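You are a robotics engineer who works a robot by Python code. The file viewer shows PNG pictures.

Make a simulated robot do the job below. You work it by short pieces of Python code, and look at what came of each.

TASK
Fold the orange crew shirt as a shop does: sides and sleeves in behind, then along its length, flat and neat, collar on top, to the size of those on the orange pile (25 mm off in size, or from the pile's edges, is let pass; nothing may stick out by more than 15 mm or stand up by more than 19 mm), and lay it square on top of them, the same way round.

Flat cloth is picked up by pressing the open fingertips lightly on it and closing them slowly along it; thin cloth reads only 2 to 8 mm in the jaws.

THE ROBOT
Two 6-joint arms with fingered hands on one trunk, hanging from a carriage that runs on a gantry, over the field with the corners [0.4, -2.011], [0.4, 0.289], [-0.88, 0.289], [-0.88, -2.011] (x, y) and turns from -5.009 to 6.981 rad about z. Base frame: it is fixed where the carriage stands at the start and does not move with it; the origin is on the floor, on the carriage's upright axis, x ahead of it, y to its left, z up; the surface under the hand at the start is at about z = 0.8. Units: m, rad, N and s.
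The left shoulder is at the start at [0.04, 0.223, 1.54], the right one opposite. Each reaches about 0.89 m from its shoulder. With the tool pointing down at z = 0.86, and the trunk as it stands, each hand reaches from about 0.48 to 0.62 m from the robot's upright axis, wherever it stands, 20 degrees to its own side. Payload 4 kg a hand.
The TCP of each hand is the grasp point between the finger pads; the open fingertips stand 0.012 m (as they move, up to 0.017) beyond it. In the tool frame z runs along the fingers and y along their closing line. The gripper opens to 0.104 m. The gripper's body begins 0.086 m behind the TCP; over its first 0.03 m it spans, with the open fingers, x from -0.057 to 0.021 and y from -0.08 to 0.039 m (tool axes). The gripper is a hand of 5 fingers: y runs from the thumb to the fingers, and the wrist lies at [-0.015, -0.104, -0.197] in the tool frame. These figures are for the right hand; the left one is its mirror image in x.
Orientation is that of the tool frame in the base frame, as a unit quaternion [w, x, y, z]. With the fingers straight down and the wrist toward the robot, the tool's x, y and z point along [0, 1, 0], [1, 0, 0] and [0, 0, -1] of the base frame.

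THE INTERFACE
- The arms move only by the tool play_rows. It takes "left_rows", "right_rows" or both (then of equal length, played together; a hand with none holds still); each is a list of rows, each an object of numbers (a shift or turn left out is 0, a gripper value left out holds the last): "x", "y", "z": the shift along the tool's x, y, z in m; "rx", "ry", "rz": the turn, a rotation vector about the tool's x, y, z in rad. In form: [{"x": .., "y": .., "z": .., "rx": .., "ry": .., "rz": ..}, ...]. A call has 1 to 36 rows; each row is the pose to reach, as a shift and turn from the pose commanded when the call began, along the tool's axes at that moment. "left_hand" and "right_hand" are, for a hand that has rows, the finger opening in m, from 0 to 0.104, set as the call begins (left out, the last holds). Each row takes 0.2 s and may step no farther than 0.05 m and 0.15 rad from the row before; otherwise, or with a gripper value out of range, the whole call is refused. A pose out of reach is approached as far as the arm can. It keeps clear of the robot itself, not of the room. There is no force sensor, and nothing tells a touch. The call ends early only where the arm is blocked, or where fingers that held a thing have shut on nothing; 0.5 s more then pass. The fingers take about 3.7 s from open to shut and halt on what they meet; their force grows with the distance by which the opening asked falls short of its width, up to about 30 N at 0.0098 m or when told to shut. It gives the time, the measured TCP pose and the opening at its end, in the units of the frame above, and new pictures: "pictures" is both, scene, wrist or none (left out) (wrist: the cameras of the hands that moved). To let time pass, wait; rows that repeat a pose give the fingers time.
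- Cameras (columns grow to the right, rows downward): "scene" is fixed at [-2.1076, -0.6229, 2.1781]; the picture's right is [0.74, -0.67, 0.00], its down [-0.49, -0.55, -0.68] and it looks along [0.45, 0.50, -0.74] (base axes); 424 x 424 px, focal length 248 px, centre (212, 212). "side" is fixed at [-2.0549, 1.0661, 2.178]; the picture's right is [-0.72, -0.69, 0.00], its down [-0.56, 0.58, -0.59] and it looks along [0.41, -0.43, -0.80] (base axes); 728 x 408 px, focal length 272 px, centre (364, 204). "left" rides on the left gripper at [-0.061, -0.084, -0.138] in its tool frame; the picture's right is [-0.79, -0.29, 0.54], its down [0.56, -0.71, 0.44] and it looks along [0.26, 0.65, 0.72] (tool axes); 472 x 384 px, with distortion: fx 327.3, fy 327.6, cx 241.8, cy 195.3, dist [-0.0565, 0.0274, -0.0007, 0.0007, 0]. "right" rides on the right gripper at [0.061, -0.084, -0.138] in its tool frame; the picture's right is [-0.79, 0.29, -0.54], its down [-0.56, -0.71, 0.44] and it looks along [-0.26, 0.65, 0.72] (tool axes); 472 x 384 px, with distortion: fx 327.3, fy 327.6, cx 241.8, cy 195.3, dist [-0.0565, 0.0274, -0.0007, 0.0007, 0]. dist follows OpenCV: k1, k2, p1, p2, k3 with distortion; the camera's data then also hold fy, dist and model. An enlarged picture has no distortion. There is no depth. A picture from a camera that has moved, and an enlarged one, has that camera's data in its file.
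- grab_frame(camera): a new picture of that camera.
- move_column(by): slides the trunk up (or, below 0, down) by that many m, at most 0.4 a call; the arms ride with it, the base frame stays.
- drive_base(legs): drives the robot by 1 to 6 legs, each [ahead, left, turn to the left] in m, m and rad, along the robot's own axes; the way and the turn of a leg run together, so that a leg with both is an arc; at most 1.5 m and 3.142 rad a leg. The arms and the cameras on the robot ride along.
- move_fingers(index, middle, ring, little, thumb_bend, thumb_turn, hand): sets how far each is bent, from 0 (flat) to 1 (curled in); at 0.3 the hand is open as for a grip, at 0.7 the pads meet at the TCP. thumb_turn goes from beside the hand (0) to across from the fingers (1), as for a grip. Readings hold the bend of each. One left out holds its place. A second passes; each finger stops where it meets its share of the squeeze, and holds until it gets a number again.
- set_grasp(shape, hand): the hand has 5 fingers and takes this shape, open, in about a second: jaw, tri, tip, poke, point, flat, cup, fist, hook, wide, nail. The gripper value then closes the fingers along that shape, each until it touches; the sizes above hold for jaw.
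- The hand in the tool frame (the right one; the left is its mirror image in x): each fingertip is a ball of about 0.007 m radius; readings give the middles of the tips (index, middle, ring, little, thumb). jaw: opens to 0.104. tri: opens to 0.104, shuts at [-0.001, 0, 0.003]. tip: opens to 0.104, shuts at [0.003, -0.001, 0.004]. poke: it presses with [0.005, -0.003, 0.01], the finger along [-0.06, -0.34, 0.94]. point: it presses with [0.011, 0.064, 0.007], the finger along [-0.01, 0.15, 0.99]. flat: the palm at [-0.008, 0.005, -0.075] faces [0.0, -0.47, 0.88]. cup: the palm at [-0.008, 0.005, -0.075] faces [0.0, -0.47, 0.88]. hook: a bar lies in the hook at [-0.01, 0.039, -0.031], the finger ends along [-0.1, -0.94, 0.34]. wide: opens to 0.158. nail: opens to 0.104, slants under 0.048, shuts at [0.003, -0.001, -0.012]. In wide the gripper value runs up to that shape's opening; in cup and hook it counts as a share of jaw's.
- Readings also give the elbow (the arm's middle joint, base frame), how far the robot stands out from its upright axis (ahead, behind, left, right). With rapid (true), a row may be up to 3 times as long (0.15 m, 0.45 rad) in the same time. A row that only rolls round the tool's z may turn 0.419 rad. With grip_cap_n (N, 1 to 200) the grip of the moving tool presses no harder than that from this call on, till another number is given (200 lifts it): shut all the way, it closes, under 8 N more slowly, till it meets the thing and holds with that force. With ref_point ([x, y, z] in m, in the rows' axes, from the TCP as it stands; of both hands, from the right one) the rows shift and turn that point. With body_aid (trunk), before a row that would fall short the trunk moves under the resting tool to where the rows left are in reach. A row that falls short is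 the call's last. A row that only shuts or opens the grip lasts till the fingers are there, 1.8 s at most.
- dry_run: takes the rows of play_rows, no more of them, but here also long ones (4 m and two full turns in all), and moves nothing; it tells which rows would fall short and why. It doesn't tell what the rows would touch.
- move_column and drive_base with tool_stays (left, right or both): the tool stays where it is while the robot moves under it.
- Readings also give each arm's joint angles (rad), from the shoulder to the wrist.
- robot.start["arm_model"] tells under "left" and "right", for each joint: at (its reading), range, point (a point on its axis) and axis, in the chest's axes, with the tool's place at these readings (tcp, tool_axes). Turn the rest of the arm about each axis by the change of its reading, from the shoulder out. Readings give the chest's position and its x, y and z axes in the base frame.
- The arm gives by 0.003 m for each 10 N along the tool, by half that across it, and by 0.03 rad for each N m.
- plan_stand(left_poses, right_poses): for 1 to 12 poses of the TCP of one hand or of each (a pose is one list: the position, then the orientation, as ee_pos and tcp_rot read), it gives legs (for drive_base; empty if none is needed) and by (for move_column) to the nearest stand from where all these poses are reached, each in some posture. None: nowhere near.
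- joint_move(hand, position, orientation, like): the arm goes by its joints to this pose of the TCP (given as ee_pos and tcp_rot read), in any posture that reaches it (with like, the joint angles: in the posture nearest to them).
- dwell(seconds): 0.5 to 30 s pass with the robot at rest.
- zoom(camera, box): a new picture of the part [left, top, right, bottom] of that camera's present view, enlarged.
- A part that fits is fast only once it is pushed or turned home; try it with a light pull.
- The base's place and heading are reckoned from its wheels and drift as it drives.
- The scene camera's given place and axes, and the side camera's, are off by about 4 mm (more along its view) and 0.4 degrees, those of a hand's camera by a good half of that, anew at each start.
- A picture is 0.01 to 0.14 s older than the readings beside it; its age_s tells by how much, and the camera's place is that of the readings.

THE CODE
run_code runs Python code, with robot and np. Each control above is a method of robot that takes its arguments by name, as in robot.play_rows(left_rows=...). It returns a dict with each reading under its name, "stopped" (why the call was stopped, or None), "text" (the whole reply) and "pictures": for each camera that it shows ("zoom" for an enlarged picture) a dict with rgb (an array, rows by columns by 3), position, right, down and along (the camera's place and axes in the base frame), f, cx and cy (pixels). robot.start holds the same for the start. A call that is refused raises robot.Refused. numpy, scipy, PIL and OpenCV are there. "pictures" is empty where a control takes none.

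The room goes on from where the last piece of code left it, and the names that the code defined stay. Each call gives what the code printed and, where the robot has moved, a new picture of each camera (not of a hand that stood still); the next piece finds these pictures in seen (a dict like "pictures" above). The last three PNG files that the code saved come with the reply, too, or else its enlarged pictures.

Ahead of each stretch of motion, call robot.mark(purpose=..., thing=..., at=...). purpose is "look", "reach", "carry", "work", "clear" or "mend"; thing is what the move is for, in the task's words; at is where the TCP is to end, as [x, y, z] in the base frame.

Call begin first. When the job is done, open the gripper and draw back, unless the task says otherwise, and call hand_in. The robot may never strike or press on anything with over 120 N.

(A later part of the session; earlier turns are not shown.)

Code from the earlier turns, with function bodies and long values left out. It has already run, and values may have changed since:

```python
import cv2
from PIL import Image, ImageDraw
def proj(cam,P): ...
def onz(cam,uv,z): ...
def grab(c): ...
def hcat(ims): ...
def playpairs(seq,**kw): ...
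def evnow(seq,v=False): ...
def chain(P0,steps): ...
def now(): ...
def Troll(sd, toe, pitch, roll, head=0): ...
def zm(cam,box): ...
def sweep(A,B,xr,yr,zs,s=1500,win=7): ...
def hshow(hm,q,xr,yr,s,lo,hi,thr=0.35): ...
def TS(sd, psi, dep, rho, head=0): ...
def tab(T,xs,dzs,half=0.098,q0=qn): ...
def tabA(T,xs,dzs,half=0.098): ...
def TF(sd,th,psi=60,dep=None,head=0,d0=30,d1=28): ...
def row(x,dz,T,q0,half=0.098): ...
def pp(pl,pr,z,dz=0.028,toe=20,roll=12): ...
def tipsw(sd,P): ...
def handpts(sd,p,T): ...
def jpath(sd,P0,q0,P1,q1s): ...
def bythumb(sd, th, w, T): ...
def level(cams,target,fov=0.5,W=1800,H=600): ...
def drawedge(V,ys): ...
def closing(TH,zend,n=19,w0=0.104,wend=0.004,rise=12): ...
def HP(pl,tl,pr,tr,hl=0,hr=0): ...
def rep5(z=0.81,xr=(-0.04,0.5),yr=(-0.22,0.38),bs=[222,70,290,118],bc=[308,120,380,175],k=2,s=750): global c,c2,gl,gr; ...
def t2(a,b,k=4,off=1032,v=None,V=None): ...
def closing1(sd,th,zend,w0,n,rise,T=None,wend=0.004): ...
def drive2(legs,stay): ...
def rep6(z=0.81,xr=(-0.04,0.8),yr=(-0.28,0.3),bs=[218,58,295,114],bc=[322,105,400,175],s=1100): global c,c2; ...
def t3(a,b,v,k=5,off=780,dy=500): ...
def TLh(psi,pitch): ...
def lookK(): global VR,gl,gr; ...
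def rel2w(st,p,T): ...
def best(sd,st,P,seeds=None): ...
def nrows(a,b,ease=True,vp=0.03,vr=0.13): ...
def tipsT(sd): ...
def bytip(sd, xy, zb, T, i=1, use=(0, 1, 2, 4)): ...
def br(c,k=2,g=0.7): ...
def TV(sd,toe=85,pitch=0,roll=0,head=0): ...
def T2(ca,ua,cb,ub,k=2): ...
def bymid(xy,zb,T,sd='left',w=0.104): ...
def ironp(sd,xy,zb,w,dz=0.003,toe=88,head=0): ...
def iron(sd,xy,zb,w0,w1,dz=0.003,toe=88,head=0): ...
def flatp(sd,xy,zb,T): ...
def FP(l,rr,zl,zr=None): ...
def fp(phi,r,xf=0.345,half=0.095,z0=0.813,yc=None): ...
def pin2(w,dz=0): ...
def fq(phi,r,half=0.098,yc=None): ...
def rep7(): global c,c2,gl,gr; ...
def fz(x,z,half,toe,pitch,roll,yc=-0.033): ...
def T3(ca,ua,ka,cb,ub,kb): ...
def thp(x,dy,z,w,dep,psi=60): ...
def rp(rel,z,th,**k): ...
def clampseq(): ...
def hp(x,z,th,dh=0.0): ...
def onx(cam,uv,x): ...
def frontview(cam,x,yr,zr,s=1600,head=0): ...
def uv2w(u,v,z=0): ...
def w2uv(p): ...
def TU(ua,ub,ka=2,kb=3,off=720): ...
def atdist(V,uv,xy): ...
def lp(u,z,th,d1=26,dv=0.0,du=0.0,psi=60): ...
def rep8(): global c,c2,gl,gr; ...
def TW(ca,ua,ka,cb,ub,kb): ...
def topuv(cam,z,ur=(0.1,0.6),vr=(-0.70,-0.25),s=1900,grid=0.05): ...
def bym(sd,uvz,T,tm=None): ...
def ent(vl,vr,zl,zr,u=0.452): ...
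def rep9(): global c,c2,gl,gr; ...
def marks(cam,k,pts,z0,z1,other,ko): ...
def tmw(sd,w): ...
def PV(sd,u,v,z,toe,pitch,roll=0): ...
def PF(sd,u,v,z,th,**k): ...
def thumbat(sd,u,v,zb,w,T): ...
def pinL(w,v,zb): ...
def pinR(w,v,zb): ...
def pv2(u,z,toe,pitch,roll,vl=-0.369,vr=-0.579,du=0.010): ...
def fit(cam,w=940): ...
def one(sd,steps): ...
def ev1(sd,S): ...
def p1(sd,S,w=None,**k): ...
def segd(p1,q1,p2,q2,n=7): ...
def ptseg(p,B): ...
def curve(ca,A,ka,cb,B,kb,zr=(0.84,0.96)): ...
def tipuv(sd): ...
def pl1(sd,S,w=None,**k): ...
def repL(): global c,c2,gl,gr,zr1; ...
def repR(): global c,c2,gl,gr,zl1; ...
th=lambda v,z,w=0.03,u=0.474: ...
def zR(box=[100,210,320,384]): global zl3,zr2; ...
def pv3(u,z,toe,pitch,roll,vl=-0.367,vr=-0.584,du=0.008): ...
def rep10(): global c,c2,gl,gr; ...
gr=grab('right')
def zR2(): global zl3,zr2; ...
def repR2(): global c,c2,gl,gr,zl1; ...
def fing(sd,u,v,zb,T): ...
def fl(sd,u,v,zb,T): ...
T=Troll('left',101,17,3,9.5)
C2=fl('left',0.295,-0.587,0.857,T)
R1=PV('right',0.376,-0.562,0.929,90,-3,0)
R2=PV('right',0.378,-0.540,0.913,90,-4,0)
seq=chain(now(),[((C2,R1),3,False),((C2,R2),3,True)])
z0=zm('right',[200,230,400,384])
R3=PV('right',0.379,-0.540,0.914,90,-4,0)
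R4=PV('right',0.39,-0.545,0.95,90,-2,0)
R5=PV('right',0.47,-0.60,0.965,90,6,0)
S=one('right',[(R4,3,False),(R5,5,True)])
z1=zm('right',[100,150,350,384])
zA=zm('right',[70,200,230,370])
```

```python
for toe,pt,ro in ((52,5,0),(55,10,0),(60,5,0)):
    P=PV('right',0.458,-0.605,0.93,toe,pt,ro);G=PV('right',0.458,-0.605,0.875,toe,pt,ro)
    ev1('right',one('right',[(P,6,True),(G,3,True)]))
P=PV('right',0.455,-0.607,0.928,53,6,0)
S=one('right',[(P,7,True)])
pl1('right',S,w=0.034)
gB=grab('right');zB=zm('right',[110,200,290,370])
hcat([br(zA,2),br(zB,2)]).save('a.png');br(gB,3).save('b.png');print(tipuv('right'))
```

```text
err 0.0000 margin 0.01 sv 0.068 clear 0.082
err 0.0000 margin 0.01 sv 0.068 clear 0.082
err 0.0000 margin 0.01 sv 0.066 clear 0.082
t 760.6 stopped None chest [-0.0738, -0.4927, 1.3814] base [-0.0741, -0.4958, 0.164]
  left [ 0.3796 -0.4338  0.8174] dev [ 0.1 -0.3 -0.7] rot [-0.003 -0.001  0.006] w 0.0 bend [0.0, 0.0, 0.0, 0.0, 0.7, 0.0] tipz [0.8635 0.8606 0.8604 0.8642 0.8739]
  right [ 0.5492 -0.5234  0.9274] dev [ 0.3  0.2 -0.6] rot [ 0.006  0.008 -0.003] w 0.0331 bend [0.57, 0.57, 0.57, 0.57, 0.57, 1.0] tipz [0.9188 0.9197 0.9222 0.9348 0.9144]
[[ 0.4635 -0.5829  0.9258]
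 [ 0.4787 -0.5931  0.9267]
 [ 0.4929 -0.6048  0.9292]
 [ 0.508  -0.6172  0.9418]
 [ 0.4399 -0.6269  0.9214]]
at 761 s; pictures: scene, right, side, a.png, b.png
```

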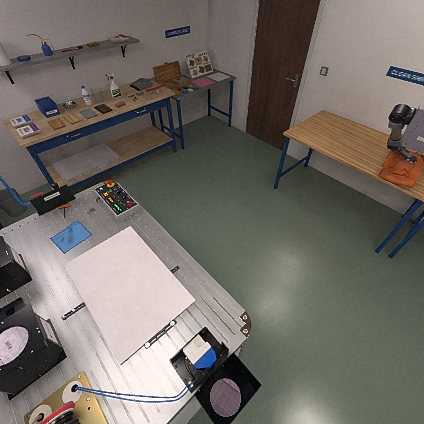

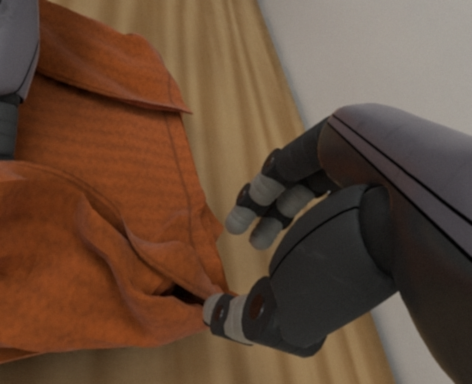

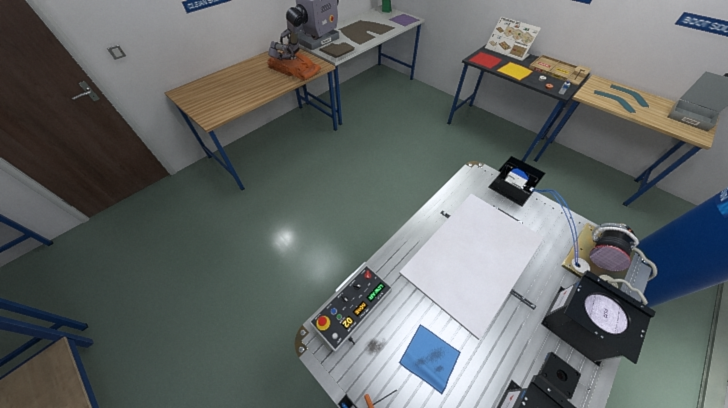

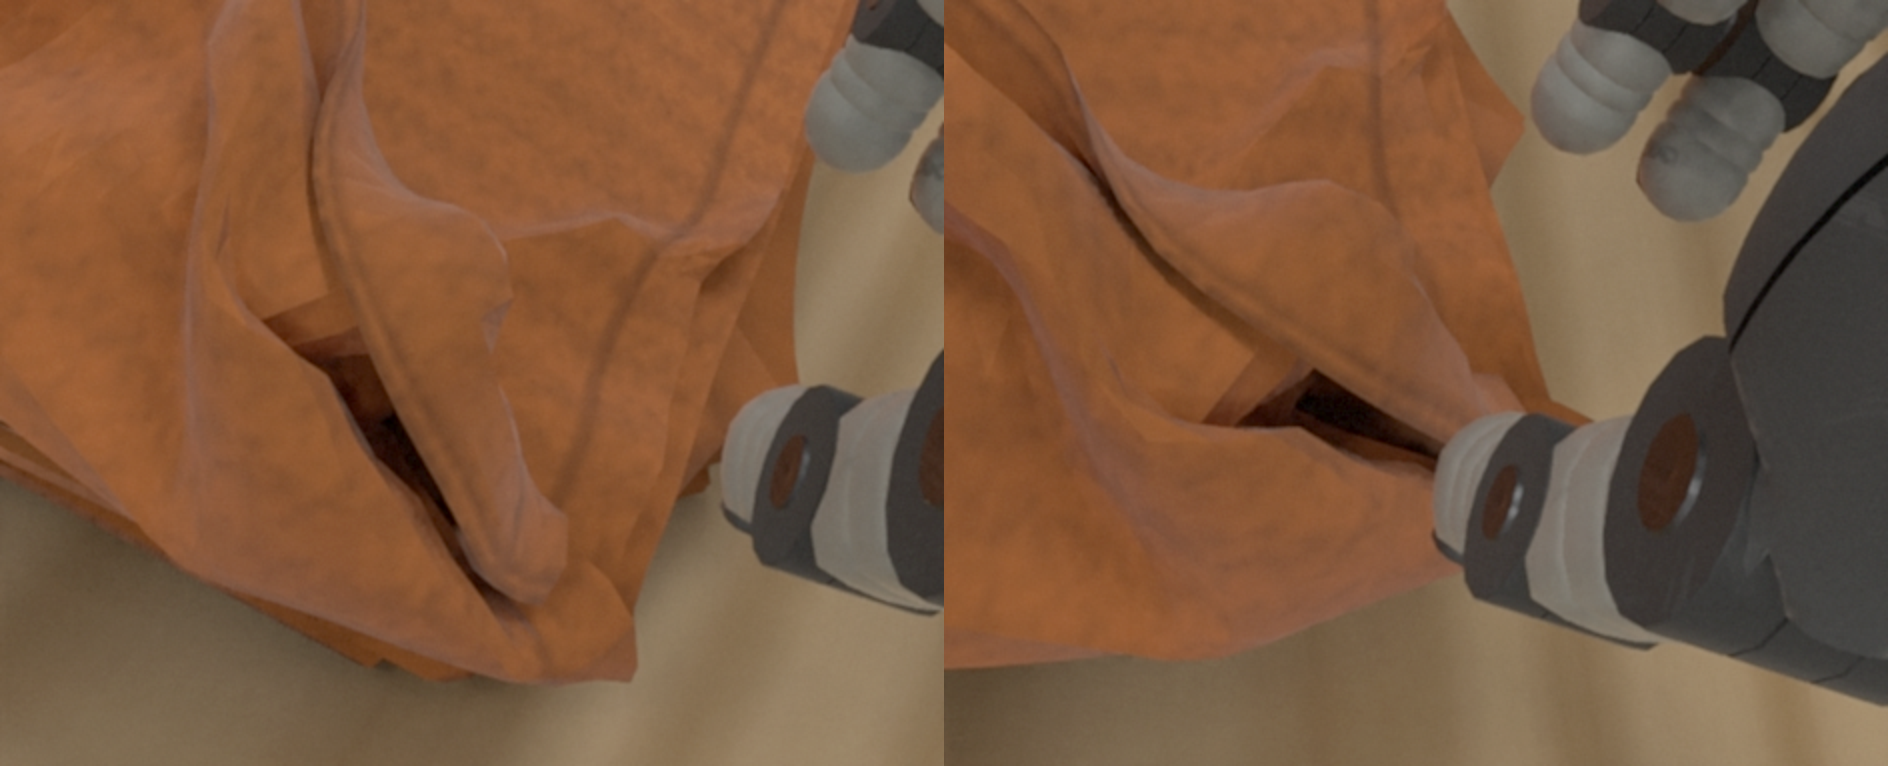

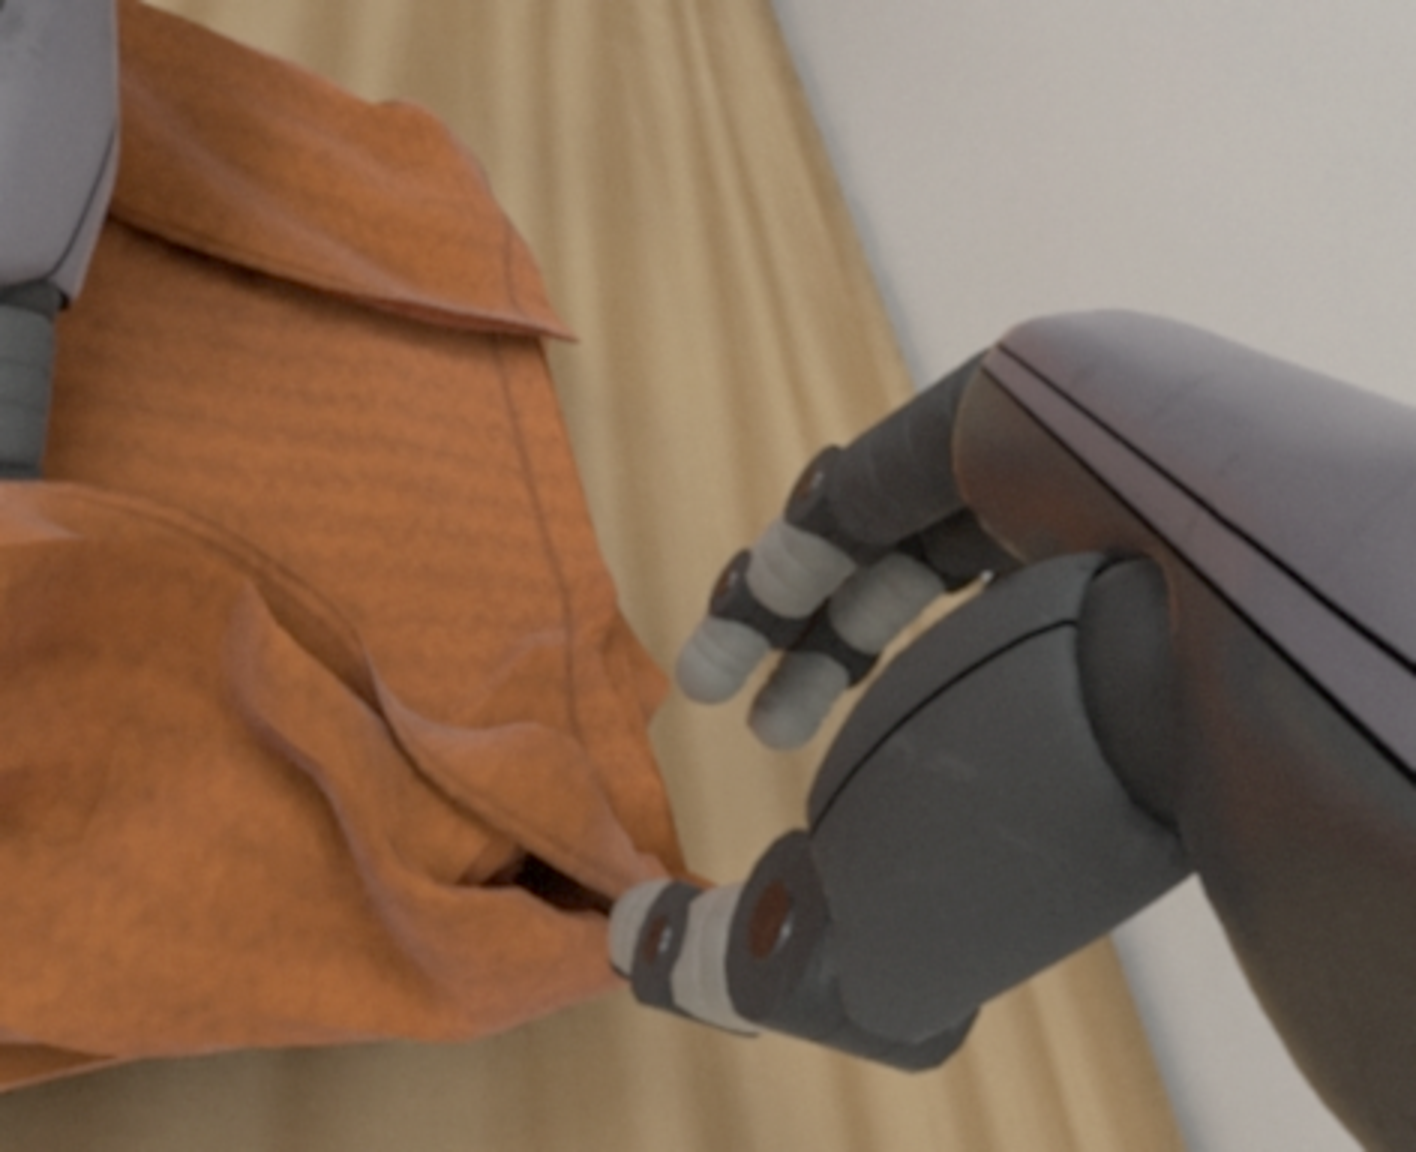

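```python
o=944
print('seam');curve(zA,[(325,200),(345,270),(380,350),(420,425),(460,490)],2,zB,[(1100-o,150),(1130-o,200),(1180-o,255),(1250-o,305),(1330-o,355),(1400-o,395),(1450-o,430)],2,zr=(0.84,0.93))
print('inner edge');curve(zA,[(400,180),(470,210),(505,260),(497,350),(520,460),(565,520)],2,zB,[(1130-o,160),(1190-o,187),(1270-o,190),(1330-o,180),(1380-o,205),(1420-o,280),(1470-o,365),(1500-o,378)],2,zr=(0.84,0.93))
print('outer loop crest');curve(zA,[(225,280),(265,320),(330,375),(380,460),(450,555)],2,zB,[(1105-o,375),(1150-o,412),(1205-o,423),(1300-o,428),(1360-o,455),(1435-o,470)],2,zr=(0.84,0.93))
print(TW(zA,(330,375),2,zB,(1300-o,428),2),TW(zA,(615,213),2,zB,(1325-o,65),2),TW(zA,(565,518),2,zB,(1500-o,376),2),TW(zA,(385,418),2,zB,(1300-o,398),2))
```

```text
seam
(325, 200) [ 0.4163 -0.6018  0.9195] 0.2
(345, 270) [ 0.4224 -0.6126  0.927 ] 0.0
(380, 350) [ 0.4307 -0.6194  0.9275] 0.0
(420, 425) [ 0.4412 -0.6197  0.9155] 2.3
(460, 490) [ 0.4539 -0.616   0.8955] 7.4
inner edge
(400, 180) [ 0.4248 -0.5805  0.8975] 0.0
(470, 210) [ 0.4345 -0.5856  0.9085] 0.4
(505, 260) [ 0.4466 -0.5758  0.885 ] 0.3
(497, 350) [ 0.4466 -0.6036  0.911 ] 0.2
(520, 460) [ 0.4577 -0.6122  0.904 ] 4.4
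(565, 520) [ 0.4738 -0.6067  0.8815] 4.1
outer loop crest
(225, 280) [ 0.4119 -0.6102  0.9045] 6.5
(265, 320) [ 0.42   -0.6019  0.882 ] 0.1
(330, 375) [ 0.4288 -0.6182  0.9125] 0.0
(380, 460) [ 0.4485 -0.6018  0.8575] 0.1
(450, 555) [ 0.4676 -0.6067  0.849 ] 0.0
(array([ 0.4299, -0.6137,  0.9029]), array([0.0002, 0.0002])) (array([ 0.4622, -0.5506,  0.8748]), array([0.0002, 0.0002])) (array([ 0.4737, -0.6064,  0.8821]), array([0.0003, 0.0003])) (array([ 0.4427, -0.6048,  0.8799]), array([0.0005, 0.0005]))
at 761 s; pictures: none, as the robot has not moved
```

```python
def sweep(ca,cb,zr=(0.84,0.93),dz=0.001,win=17,sig=(0.8,5)):
    H,W=ca['rgb'].shape[:2]
    def pre(c):
        g=np.log(c['rgb'].astype('f4').mean(2)+5);return cv2.GaussianBlur(g,(0,0),sig[0])-cv2.GaussianBlur(g,(0,0),sig[1])
    A=pre(ca);B=pre(cb)
    x,y=np.meshgrid(np.arange(W)+.5,np.arange(H)+.5)
    d=ca['along']+((x-ca['cx'])/ca['f'])[...,None]*ca['right']+((y-ca['cy'])/ca['f'])[...,None]*ca['down']
    zs=np.arange(zr[0],zr[1],dz);bl=lambda I:cv2.GaussianBlur(I,(0,0),win/2.5)
    A=np.tanh(A/0.03).astype('f4');B=np.tanh(B/0.03).astype('f4');mA=bl(A);vA=bl(A*A)-mA*mA
    best=np.full((H,W),-1,'f4');Z=np.zeros((H,W),'f4')
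    for z in zs:
        P=ca['position']+d*((z-ca['position'][2])/d[...,2])[...,None]
        uv,_=proj(cb,P);Bw=cv2.remap(B,(uv[...,0]-.5).astype('f4'),(uv[...,1]-.5).astype('f4'),cv2.INTER_LINEAR)
        mB=bl(Bw);n=(bl(A*Bw)-mA*mB)/np.sqrt(np.maximum(vA*(bl(Bw*Bw)-mB*mB),1e-8))
        m=n>best;best[m]=n[m];Z[m]=z
    return Z,best
def showsweep(ca,Z,N,k=3,step=22,thr=0.5):
    im=br(ca,k);D=ImageDraw.Draw(im)
    for y in range(step//2,Z.shape[0],step):
        for x in range(step//2,Z.shape[1],step):
            if N[y,x]>thr:D.point((x*k,y*k),fill=(255,255,255));D.text((x*k-8,y*k+1),'%d'%round((Z[y,x]-0.8)*1000),fill=(0,255,255) if N[y,x]>0.7 else (255,255,0))
    return im
Z,N=sweep(zA,zB,sig=(1.2,6));showsweep(zA,Z,N,step=16).save('a.png')
```

```text
at 761 s; pictures: a.png
```

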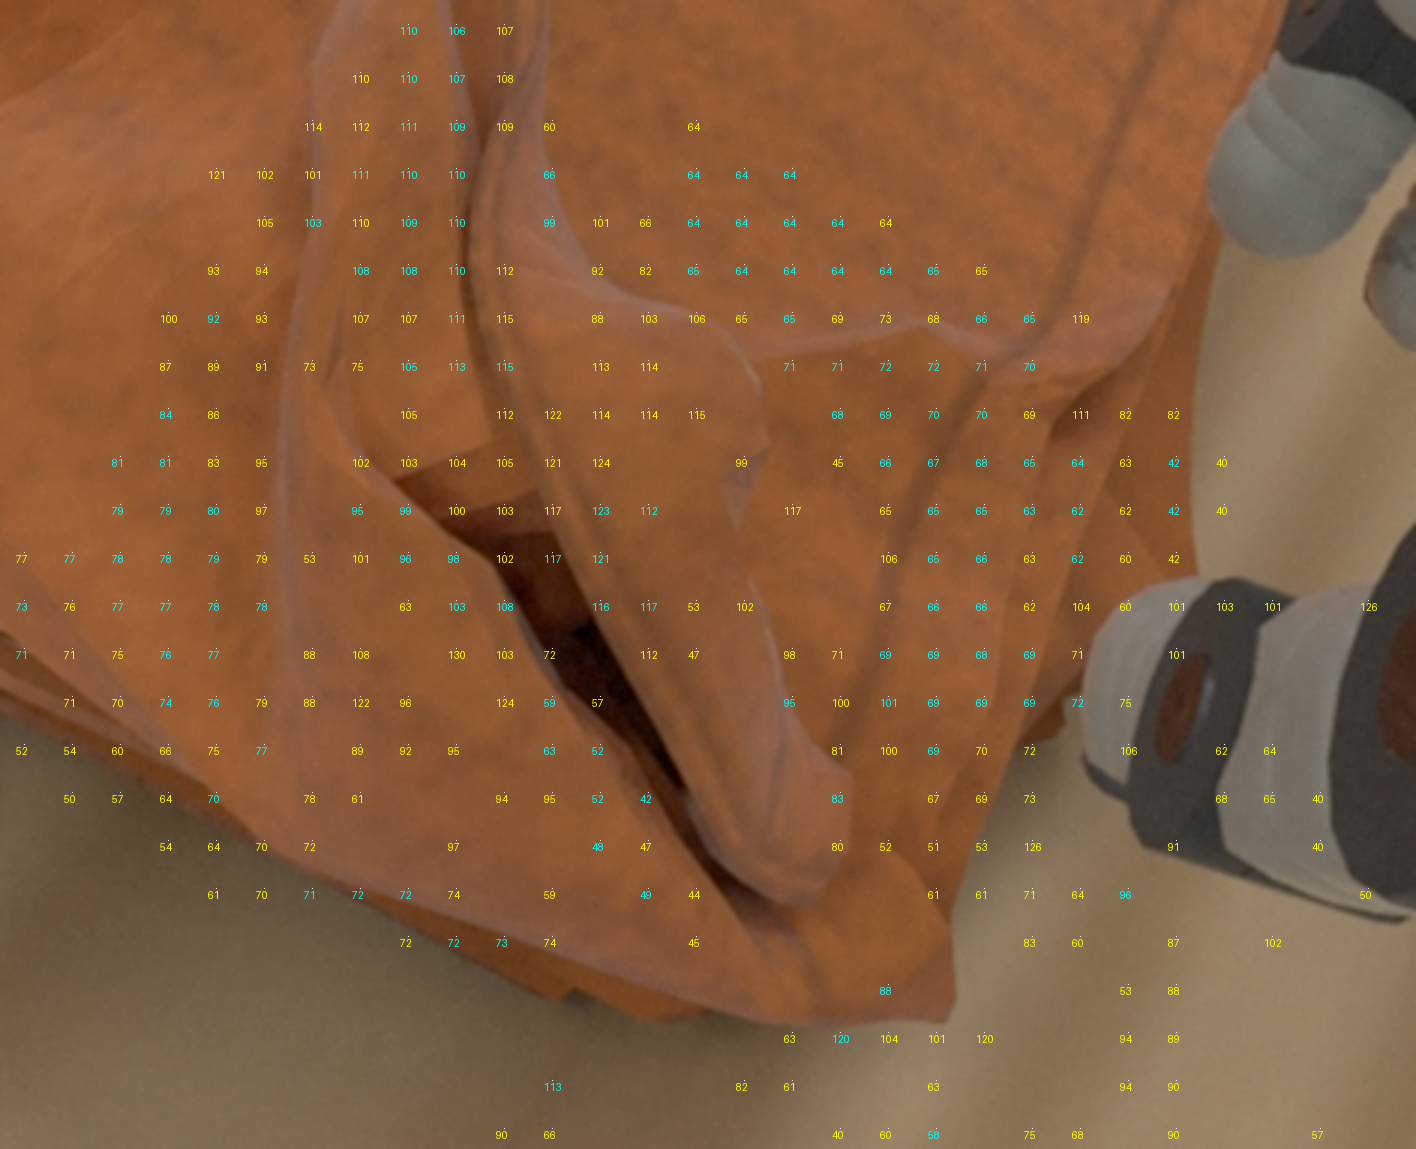

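```python
def P3(c,px,k,z):return w2uv(onz(c,np.array(px)/k,z)).round(3)
for nm,px,z in [('seam',(500,100),.908),('seam',(490,270),.912),('seam',(520,400),.918),('seam',(580,540),.921),('seam',(650,660),.914),('seam',(710,770),.905),('tip',(790,890),.895),('in',(700,320),.906),('in',(760,450),.91),('in',(750,590),.902),('in',(790,710),.895),('in',(848,780),.882),('loop',(400,490),.897),('loop',(495,565),.903),('loop',(620,740),.895),('loop',(750,920),.885),('edge',(290,850),.871),('edge',(550,960),.873),('edge',(940,1015),.875)]:print(nm,P3(zA,px,3,z))
Z2,N2=sweep(zB,zA,sig=(1.2,6));showsweep(zB,Z2,N2,step=16).save('a.png')
```

```text
seam [ 0.408 -0.577  0.908]
seam [ 0.415 -0.595  0.912]
seam [ 0.423 -0.607  0.918]
seam [ 0.433 -0.617  0.921]
seam [ 0.444 -0.62   0.914]
seam [ 0.455 -0.622  0.905]
tip [ 0.469 -0.624  0.895]
in [ 0.435 -0.585  0.906]
in [ 0.445 -0.596  0.91 ]
in [ 0.452 -0.604  0.902]
in [ 0.462 -0.609  0.895]
in [ 0.474 -0.607  0.882]
loop [ 0.42  -0.61   0.897]
loop [ 0.43  -0.614  0.903]
loop [ 0.448 -0.619  0.895]
loop [ 0.469 -0.624  0.885]
edge [ 0.43  -0.632  0.871]
edge [ 0.456 -0.631  0.873]
edge [ 0.494 -0.62   0.875]
at 761 s; pictures: a.png
```

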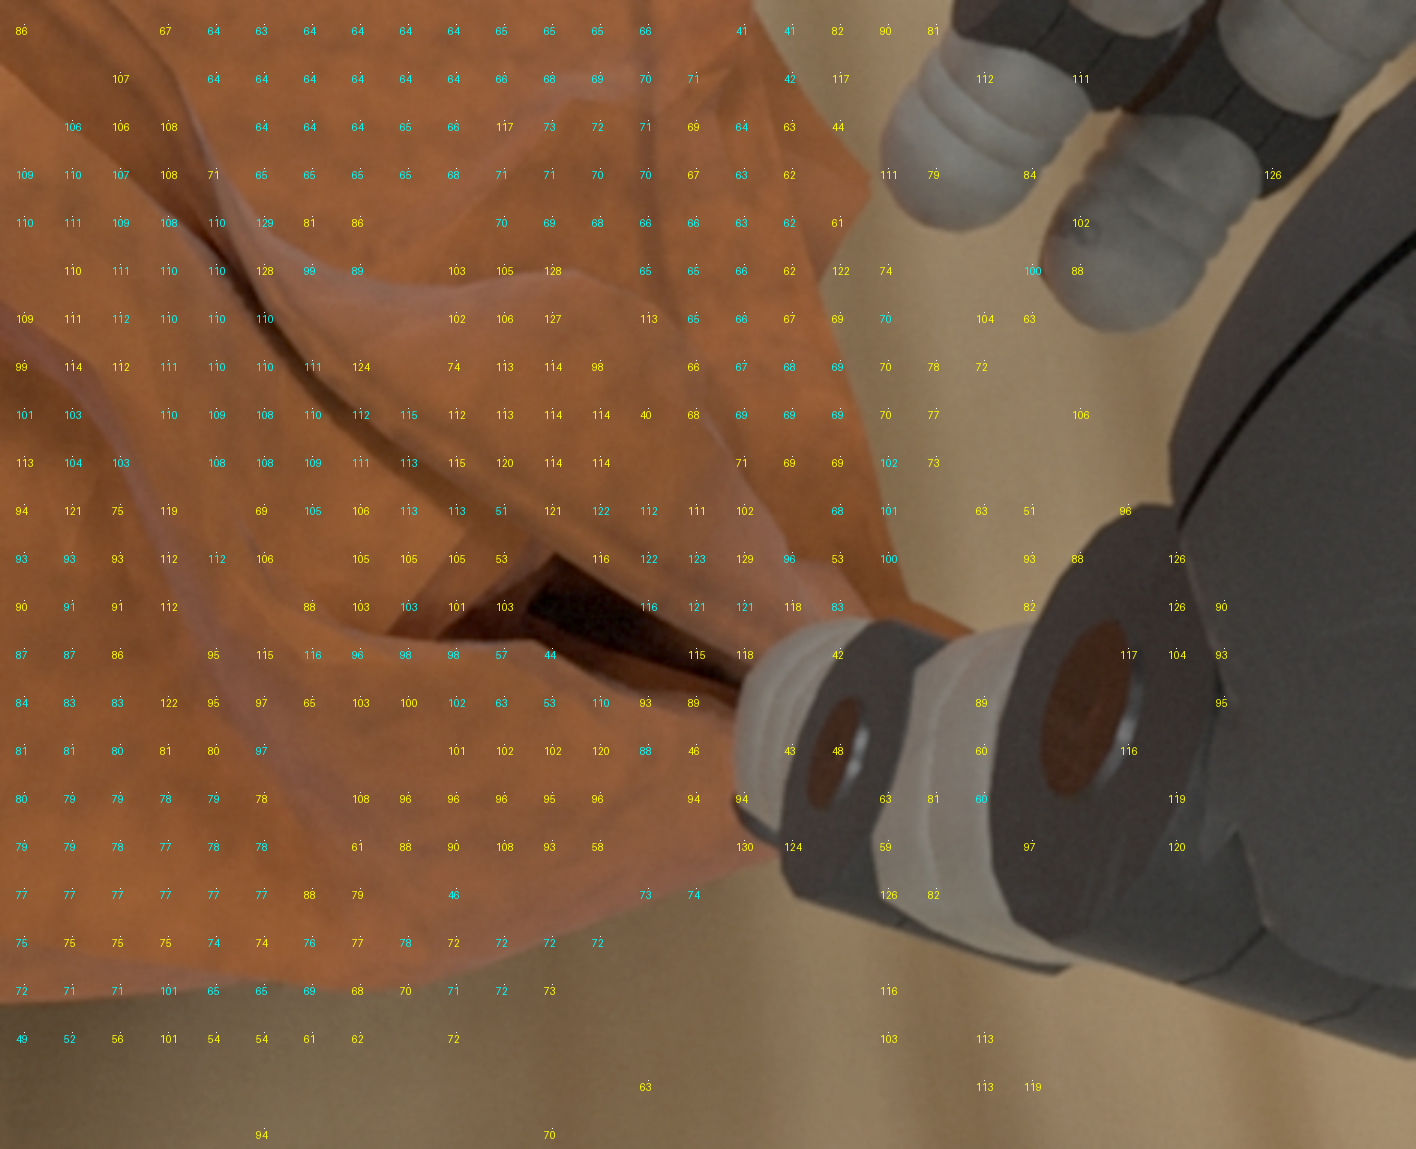

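```python
Tg=Troll('right',68,5,0,9.5)
G0=thumbat('right',0.445,-0.637,0.912,0.034,Troll('right',62,5,0,9.5));G=thumbat('right',0.449,-0.638,0.8985,0.034,Tg)
S=one('right',[(G0,2,False),(G,3,True)]);ev1('right',S);pl1('right',S)
zC=zm('right',[110,180,310,370]);print(tipuv('right'))
br(zC,3).save('a.png')
```

```text
err 0.0000 margin 0.01 sv 0.076 clear 0.091
t 762.0 stopped None chest [-0.0738, -0.4927, 1.3814] base [-0.0741, -0.4958, 0.164]
  left [ 0.3796 -0.4339  0.8174] dev [ 0.1 -0.4 -0.7] rot [-0.003 -0.001  0.006] w 0.0 bend [0.0, 0.0, 0.0, 0.0, 0.7, 0.0] tipz [0.8635 0.8606 0.8604 0.8642 0.8739]
  right [ 0.554  -0.5314  0.909 ] dev [ 0.5 -0.4 -1.2] rot [ 0.004  0.003 -0.004] w 0.0331 bend [0.57, 0.57, 0.57, 0.57, 0.57, 1.0] tipz [0.9    0.9009 0.9036 0.9163 0.8964]
[[ 0.4605 -0.5903  0.907 ]
 [ 0.4778 -0.5963  0.9079]
 [ 0.4945 -0.6038  0.9106]
 [ 0.5123 -0.6117  0.9233]
 [ 0.449  -0.6389  0.9034]]
at 762 s; pictures: scene, right, side, a.png
```

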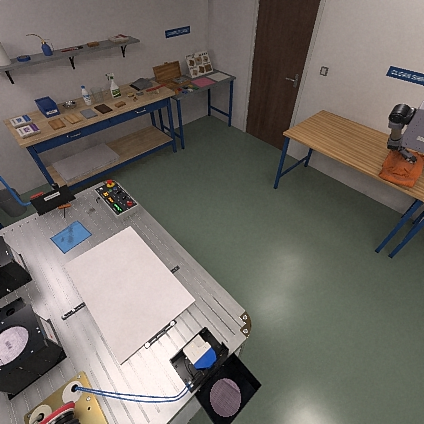

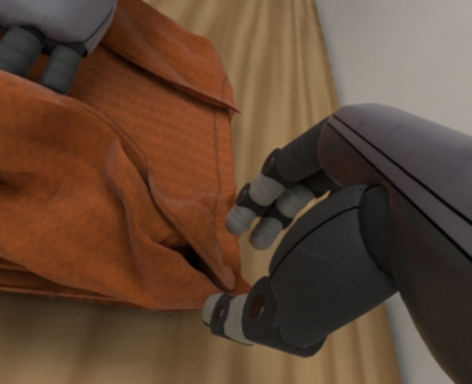

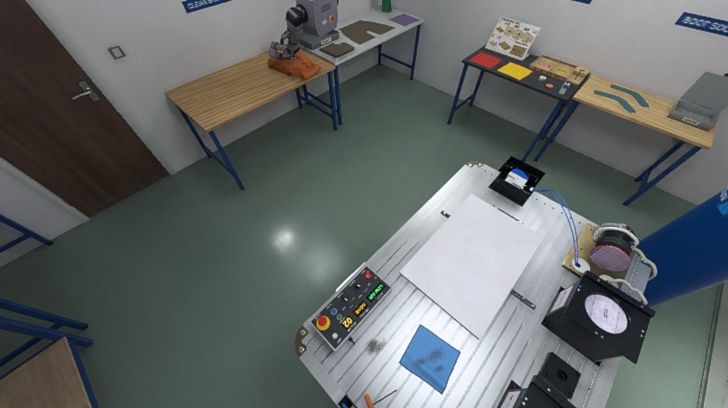

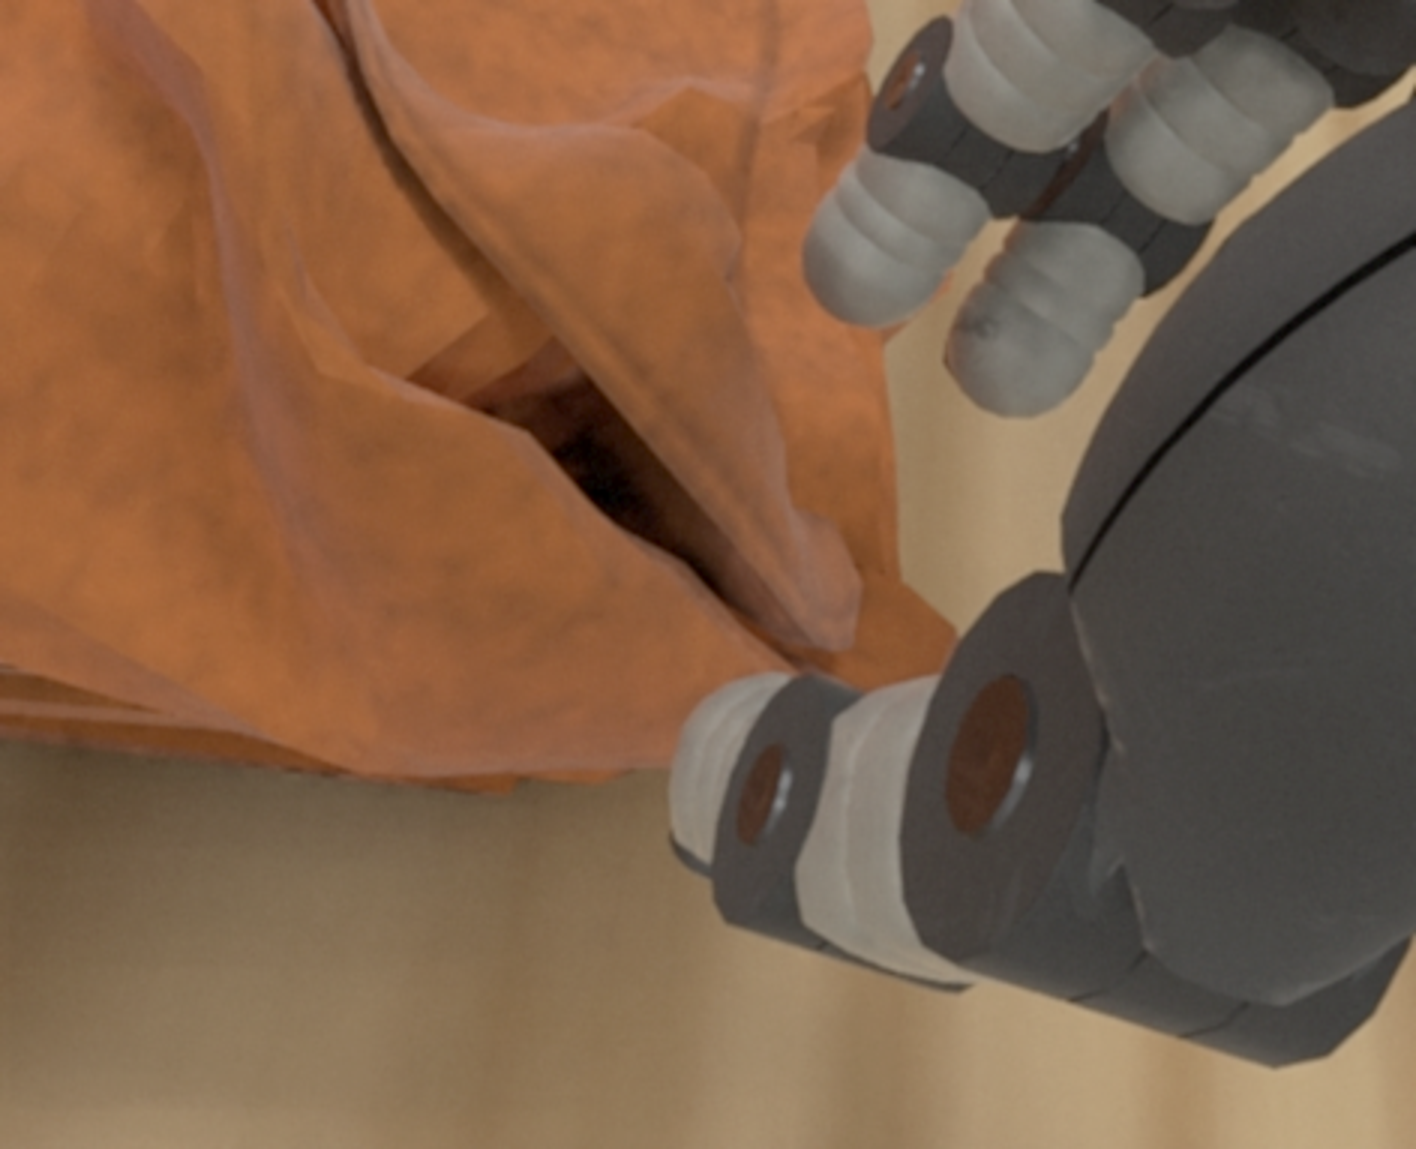

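```python
print(TW(zA,(800,903),3,zC,(848,648),3),TW(zA,(850,775),3,zC,(822,517),3),TW(zA,(738,520),3,zC,(735,295),3),TW(zA,(495,565),3,zC,(527,432),3),TW(zA,(770,830),3,zC,(805,595),3))
curve(zA,[(545,460),(580,540),(620,610),(660,680),(700,760)],3,zC,[(430,190),(500,265),(580,345),(650,425),(720,500),(780,570),(815,615)],3,zr=(0.87,0.93))
Z3,N3=sweep(zC,zA,sig=(1.2,6),win=13);showsweep(zC,Z3,N3,step=14).save('a.png')
```

```text
(array([ 0.4733, -0.6203,  0.8842]), array([0.0002, 0.0002])) (array([ 0.4746, -0.6048,  0.8791]), array([0.0003, 0.0003])) (array([ 0.4457, -0.6017,  0.9105]), array([0.0014, 0.0014])) (array([ 0.4299, -0.6135,  0.9028]), array([0.0005, 0.0005])) (array([ 0.4669, -0.6166,  0.8868]), array([0.0001, 0.0001]))
(545, 460) [ 0.428  -0.6085  0.913 ] 0.1
(580, 540) [ 0.4341 -0.6127  0.912 ] 0.7
(620, 610) [ 0.4406 -0.6146  0.908 ] 0.1
(660, 680) [ 0.4473 -0.6168  0.9045] 0.0
(700, 760) [ 0.4544 -0.6199  0.901 ] 0.3
at 762 s; pictures: a.png
```

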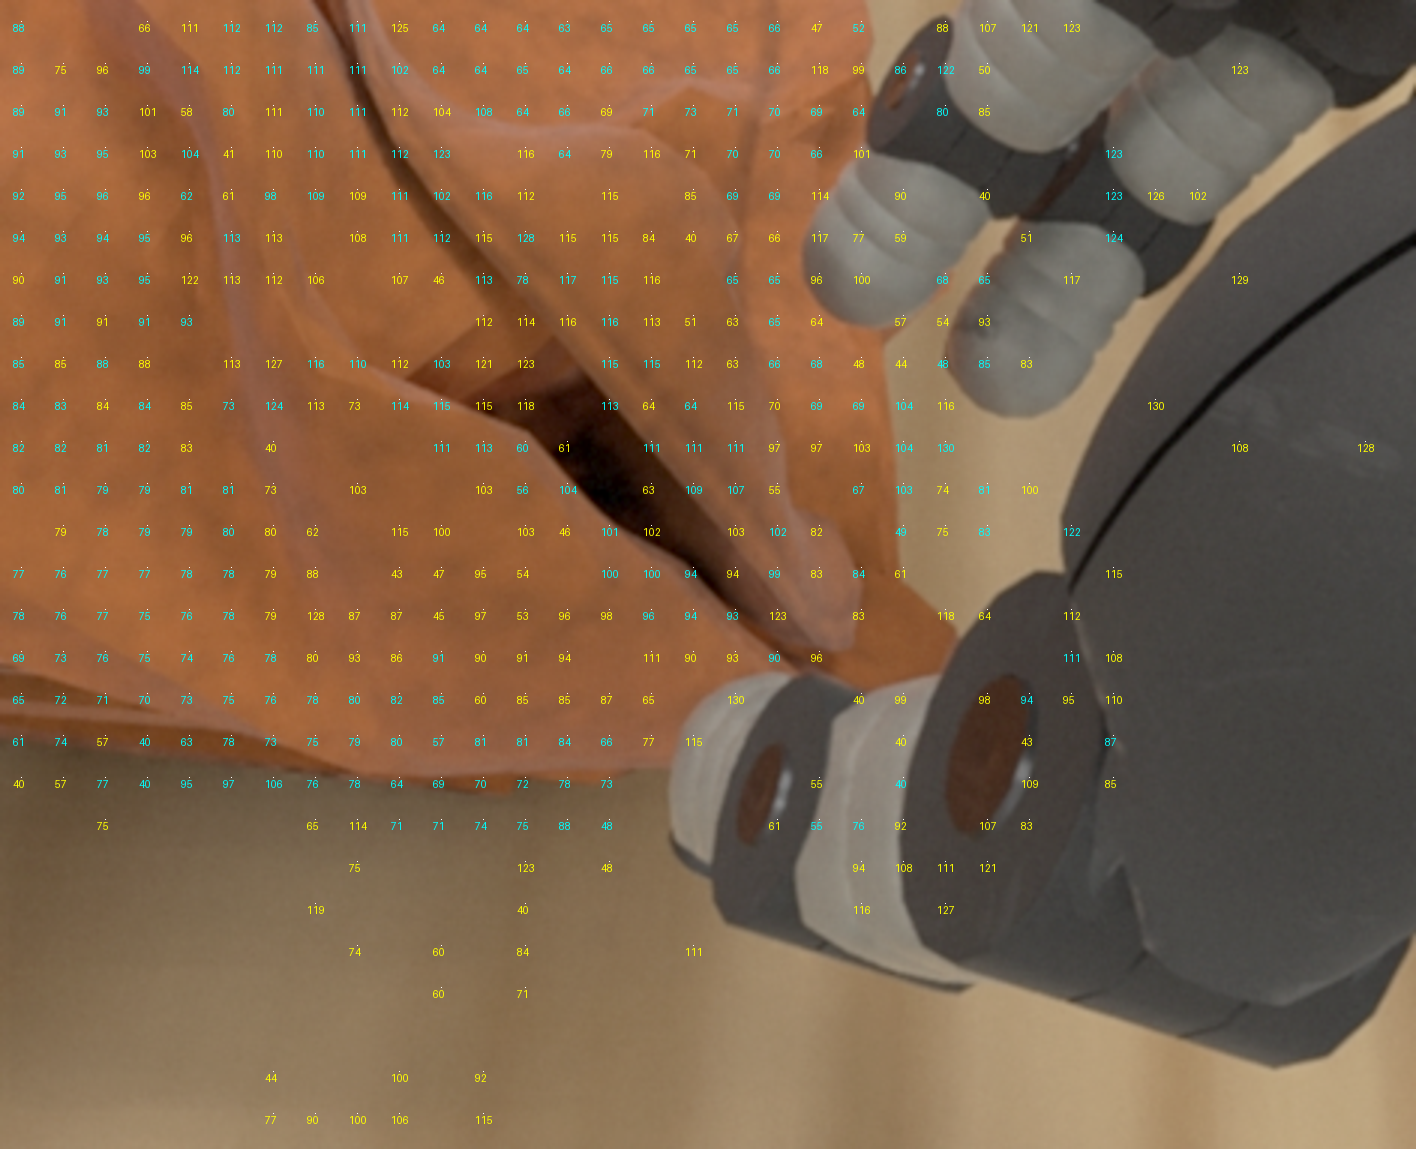

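```python
Tg=Troll('right',70,-8,0,9.5)
G=thumbat('right',0.442,-0.629,0.9005,0.034,Tg)
S=one('right',[(G,3,True)]);ev1('right',S);pl1('right',S);print(tipuv('right'))
ws=[0.029,0.0235,0.018,0.012,0.0065,0.001,0,0]
S=[thumbat('right',0.442+0.002*(1-w/0.034),-0.629+0.008*(1-w/0.034),0.9,w,Tg) for w in ws];ev1('right',S)
pl1('right',S,w=0.0)
zD=zm('right',[110,180,310,370]);print(tipuv('right'))
br(zD,3).save('a.png')
```

```text
err 0.0000 margin 0.01 sv 0.076 clear 0.078
t 763.3 stopped None chest [-0.0739, -0.4927, 1.3814] base [-0.0741, -0.4958, 0.162]
  left [ 0.3797 -0.4341  0.8176] dev [ 0.2 -0.6 -0.5] rot [-0.005 -0.001  0.006] w 0.0 bend [0.0, 0.0, 0.0, 0.0, 0.7, 0.0] tipz [0.8639 0.8598 0.8608 0.8646 0.8741]
  right [ 0.5448 -0.5226  0.9054] dev [ 0.5  0.1 -1.1] rot [ 0.003  0.003 -0.006] w 0.0331 bend [0.57, 0.57, 0.57, 0.57, 0.57, 1.0] tipz [0.891  0.8917 0.8945 0.907  0.8986]
[[ 0.4516 -0.581   0.898 ]
 [ 0.4692 -0.5862  0.8987]
 [ 0.4864 -0.5926  0.9015]
 [ 0.5054 -0.5972  0.914 ]
 [ 0.442  -0.6296  0.9056]]
err 0.0000 margin 0.01 sv 0.076 clear 0.078
t 765.6 stopped None chest [-0.0739, -0.4926, 1.3814] base [-0.0741, -0.4958, 0.164]
  left [ 0.3797 -0.4335  0.8175] dev [ 0.2  0.  -0.6] rot [-0.003 -0.001  0.006] w 0.0 bend [0.0, 0.0, 0.0, 0.0, 0.7, 0.0] tipz [0.8636 0.8595 0.8603 0.8643 0.874 ]
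  right [ 0.5421 -0.5309  0.9075] dev [ 0.2  0.2 -0.9] rot [ 0.003  0.003 -0.006] w 0.0 bend [0.65, 0.71, 0.72, 0.72, 0.32, 1.0] tipz [0.8934 0.8966 0.9008 0.912  0.8971]
[[ 0.4432 -0.604   0.9004]
 [ 0.4572 -0.6164  0.9036]
 [ 0.4713 -0.622   0.9078]
 [ 0.4877 -0.6263  0.919 ]
 [ 0.4477 -0.618   0.9041]]
at 767 s; pictures: scene, right, side, a.png
```

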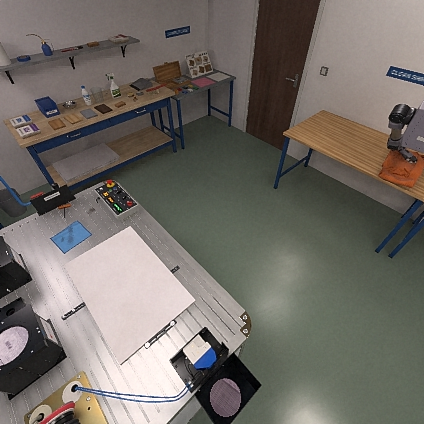

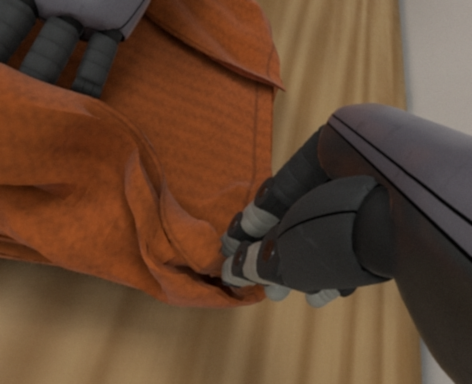

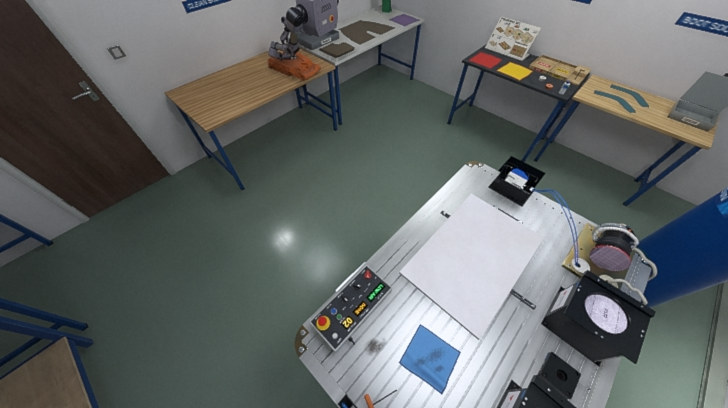

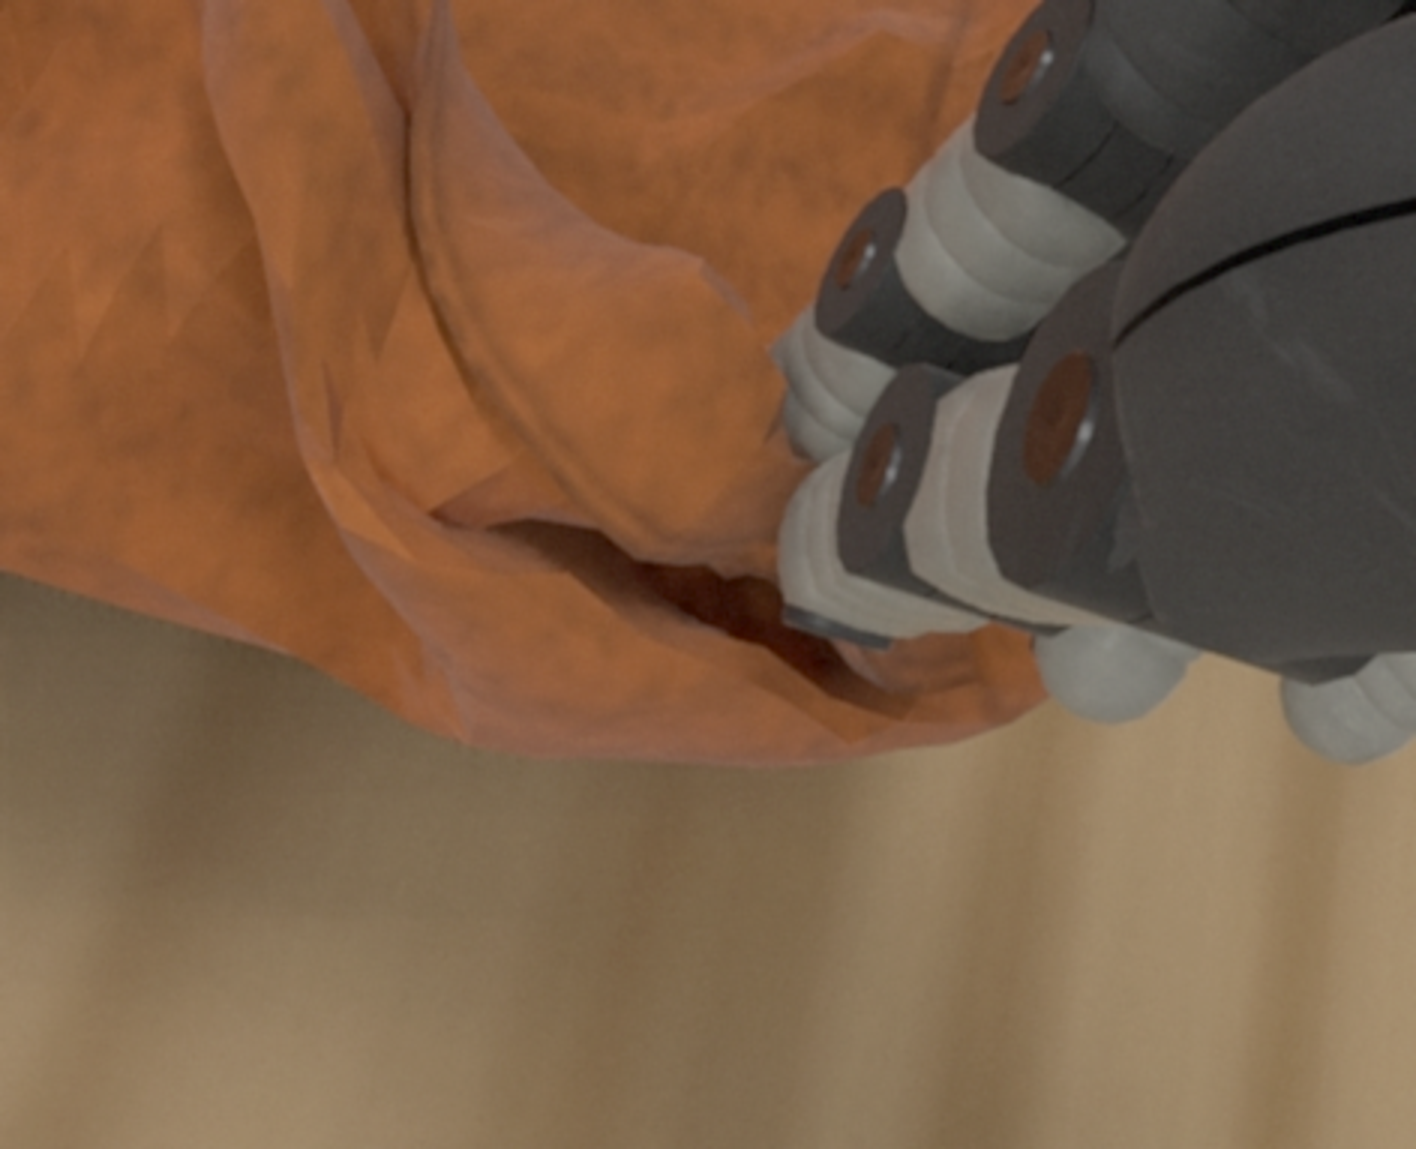

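```python
robot.mark(purpose='work',thing='orange crew shirt: fold the right hem corner in',at=[float(x) for x in uv2w(0.46,-0.51,0.885)])
H1=PV('right',0.455,-0.600,0.945,76,-6,0)
S=one('right',[(H1,4,True)]);ev1('right',S);pl1('right',S)
repR2();gE=gr;br(gr,3).save('c.png')
```

```text
err 0.0001 margin 0.01 sv 0.076 clear 0.081
t 769.2 stopped None chest [-0.0739, -0.4926, 1.3813] base [-0.0741, -0.4958, 0.164]
  left [ 0.3797 -0.4334  0.8175] dev [ 0.2  0.1 -0.6] rot [-0.005 -0.001  0.006] w 0.0 bend [0.0, 0.0, 0.0, 0.0, 0.7, 0.0] tipz [0.8638 0.8597 0.8605 0.8645 0.874 ]
  right [ 0.5478 -0.516   0.9441] dev [ 0.   0.7 -0.9] rot [ 0.005  0.006 -0.002] w 0.0 bend [0.65, 0.71, 0.72, 0.72, 0.7, 1.0] tipz [0.9303 0.9335 0.9378 0.9486 0.9341]
at 769 s; pictures: scene, right, side, a.png, b.png, c.png
```

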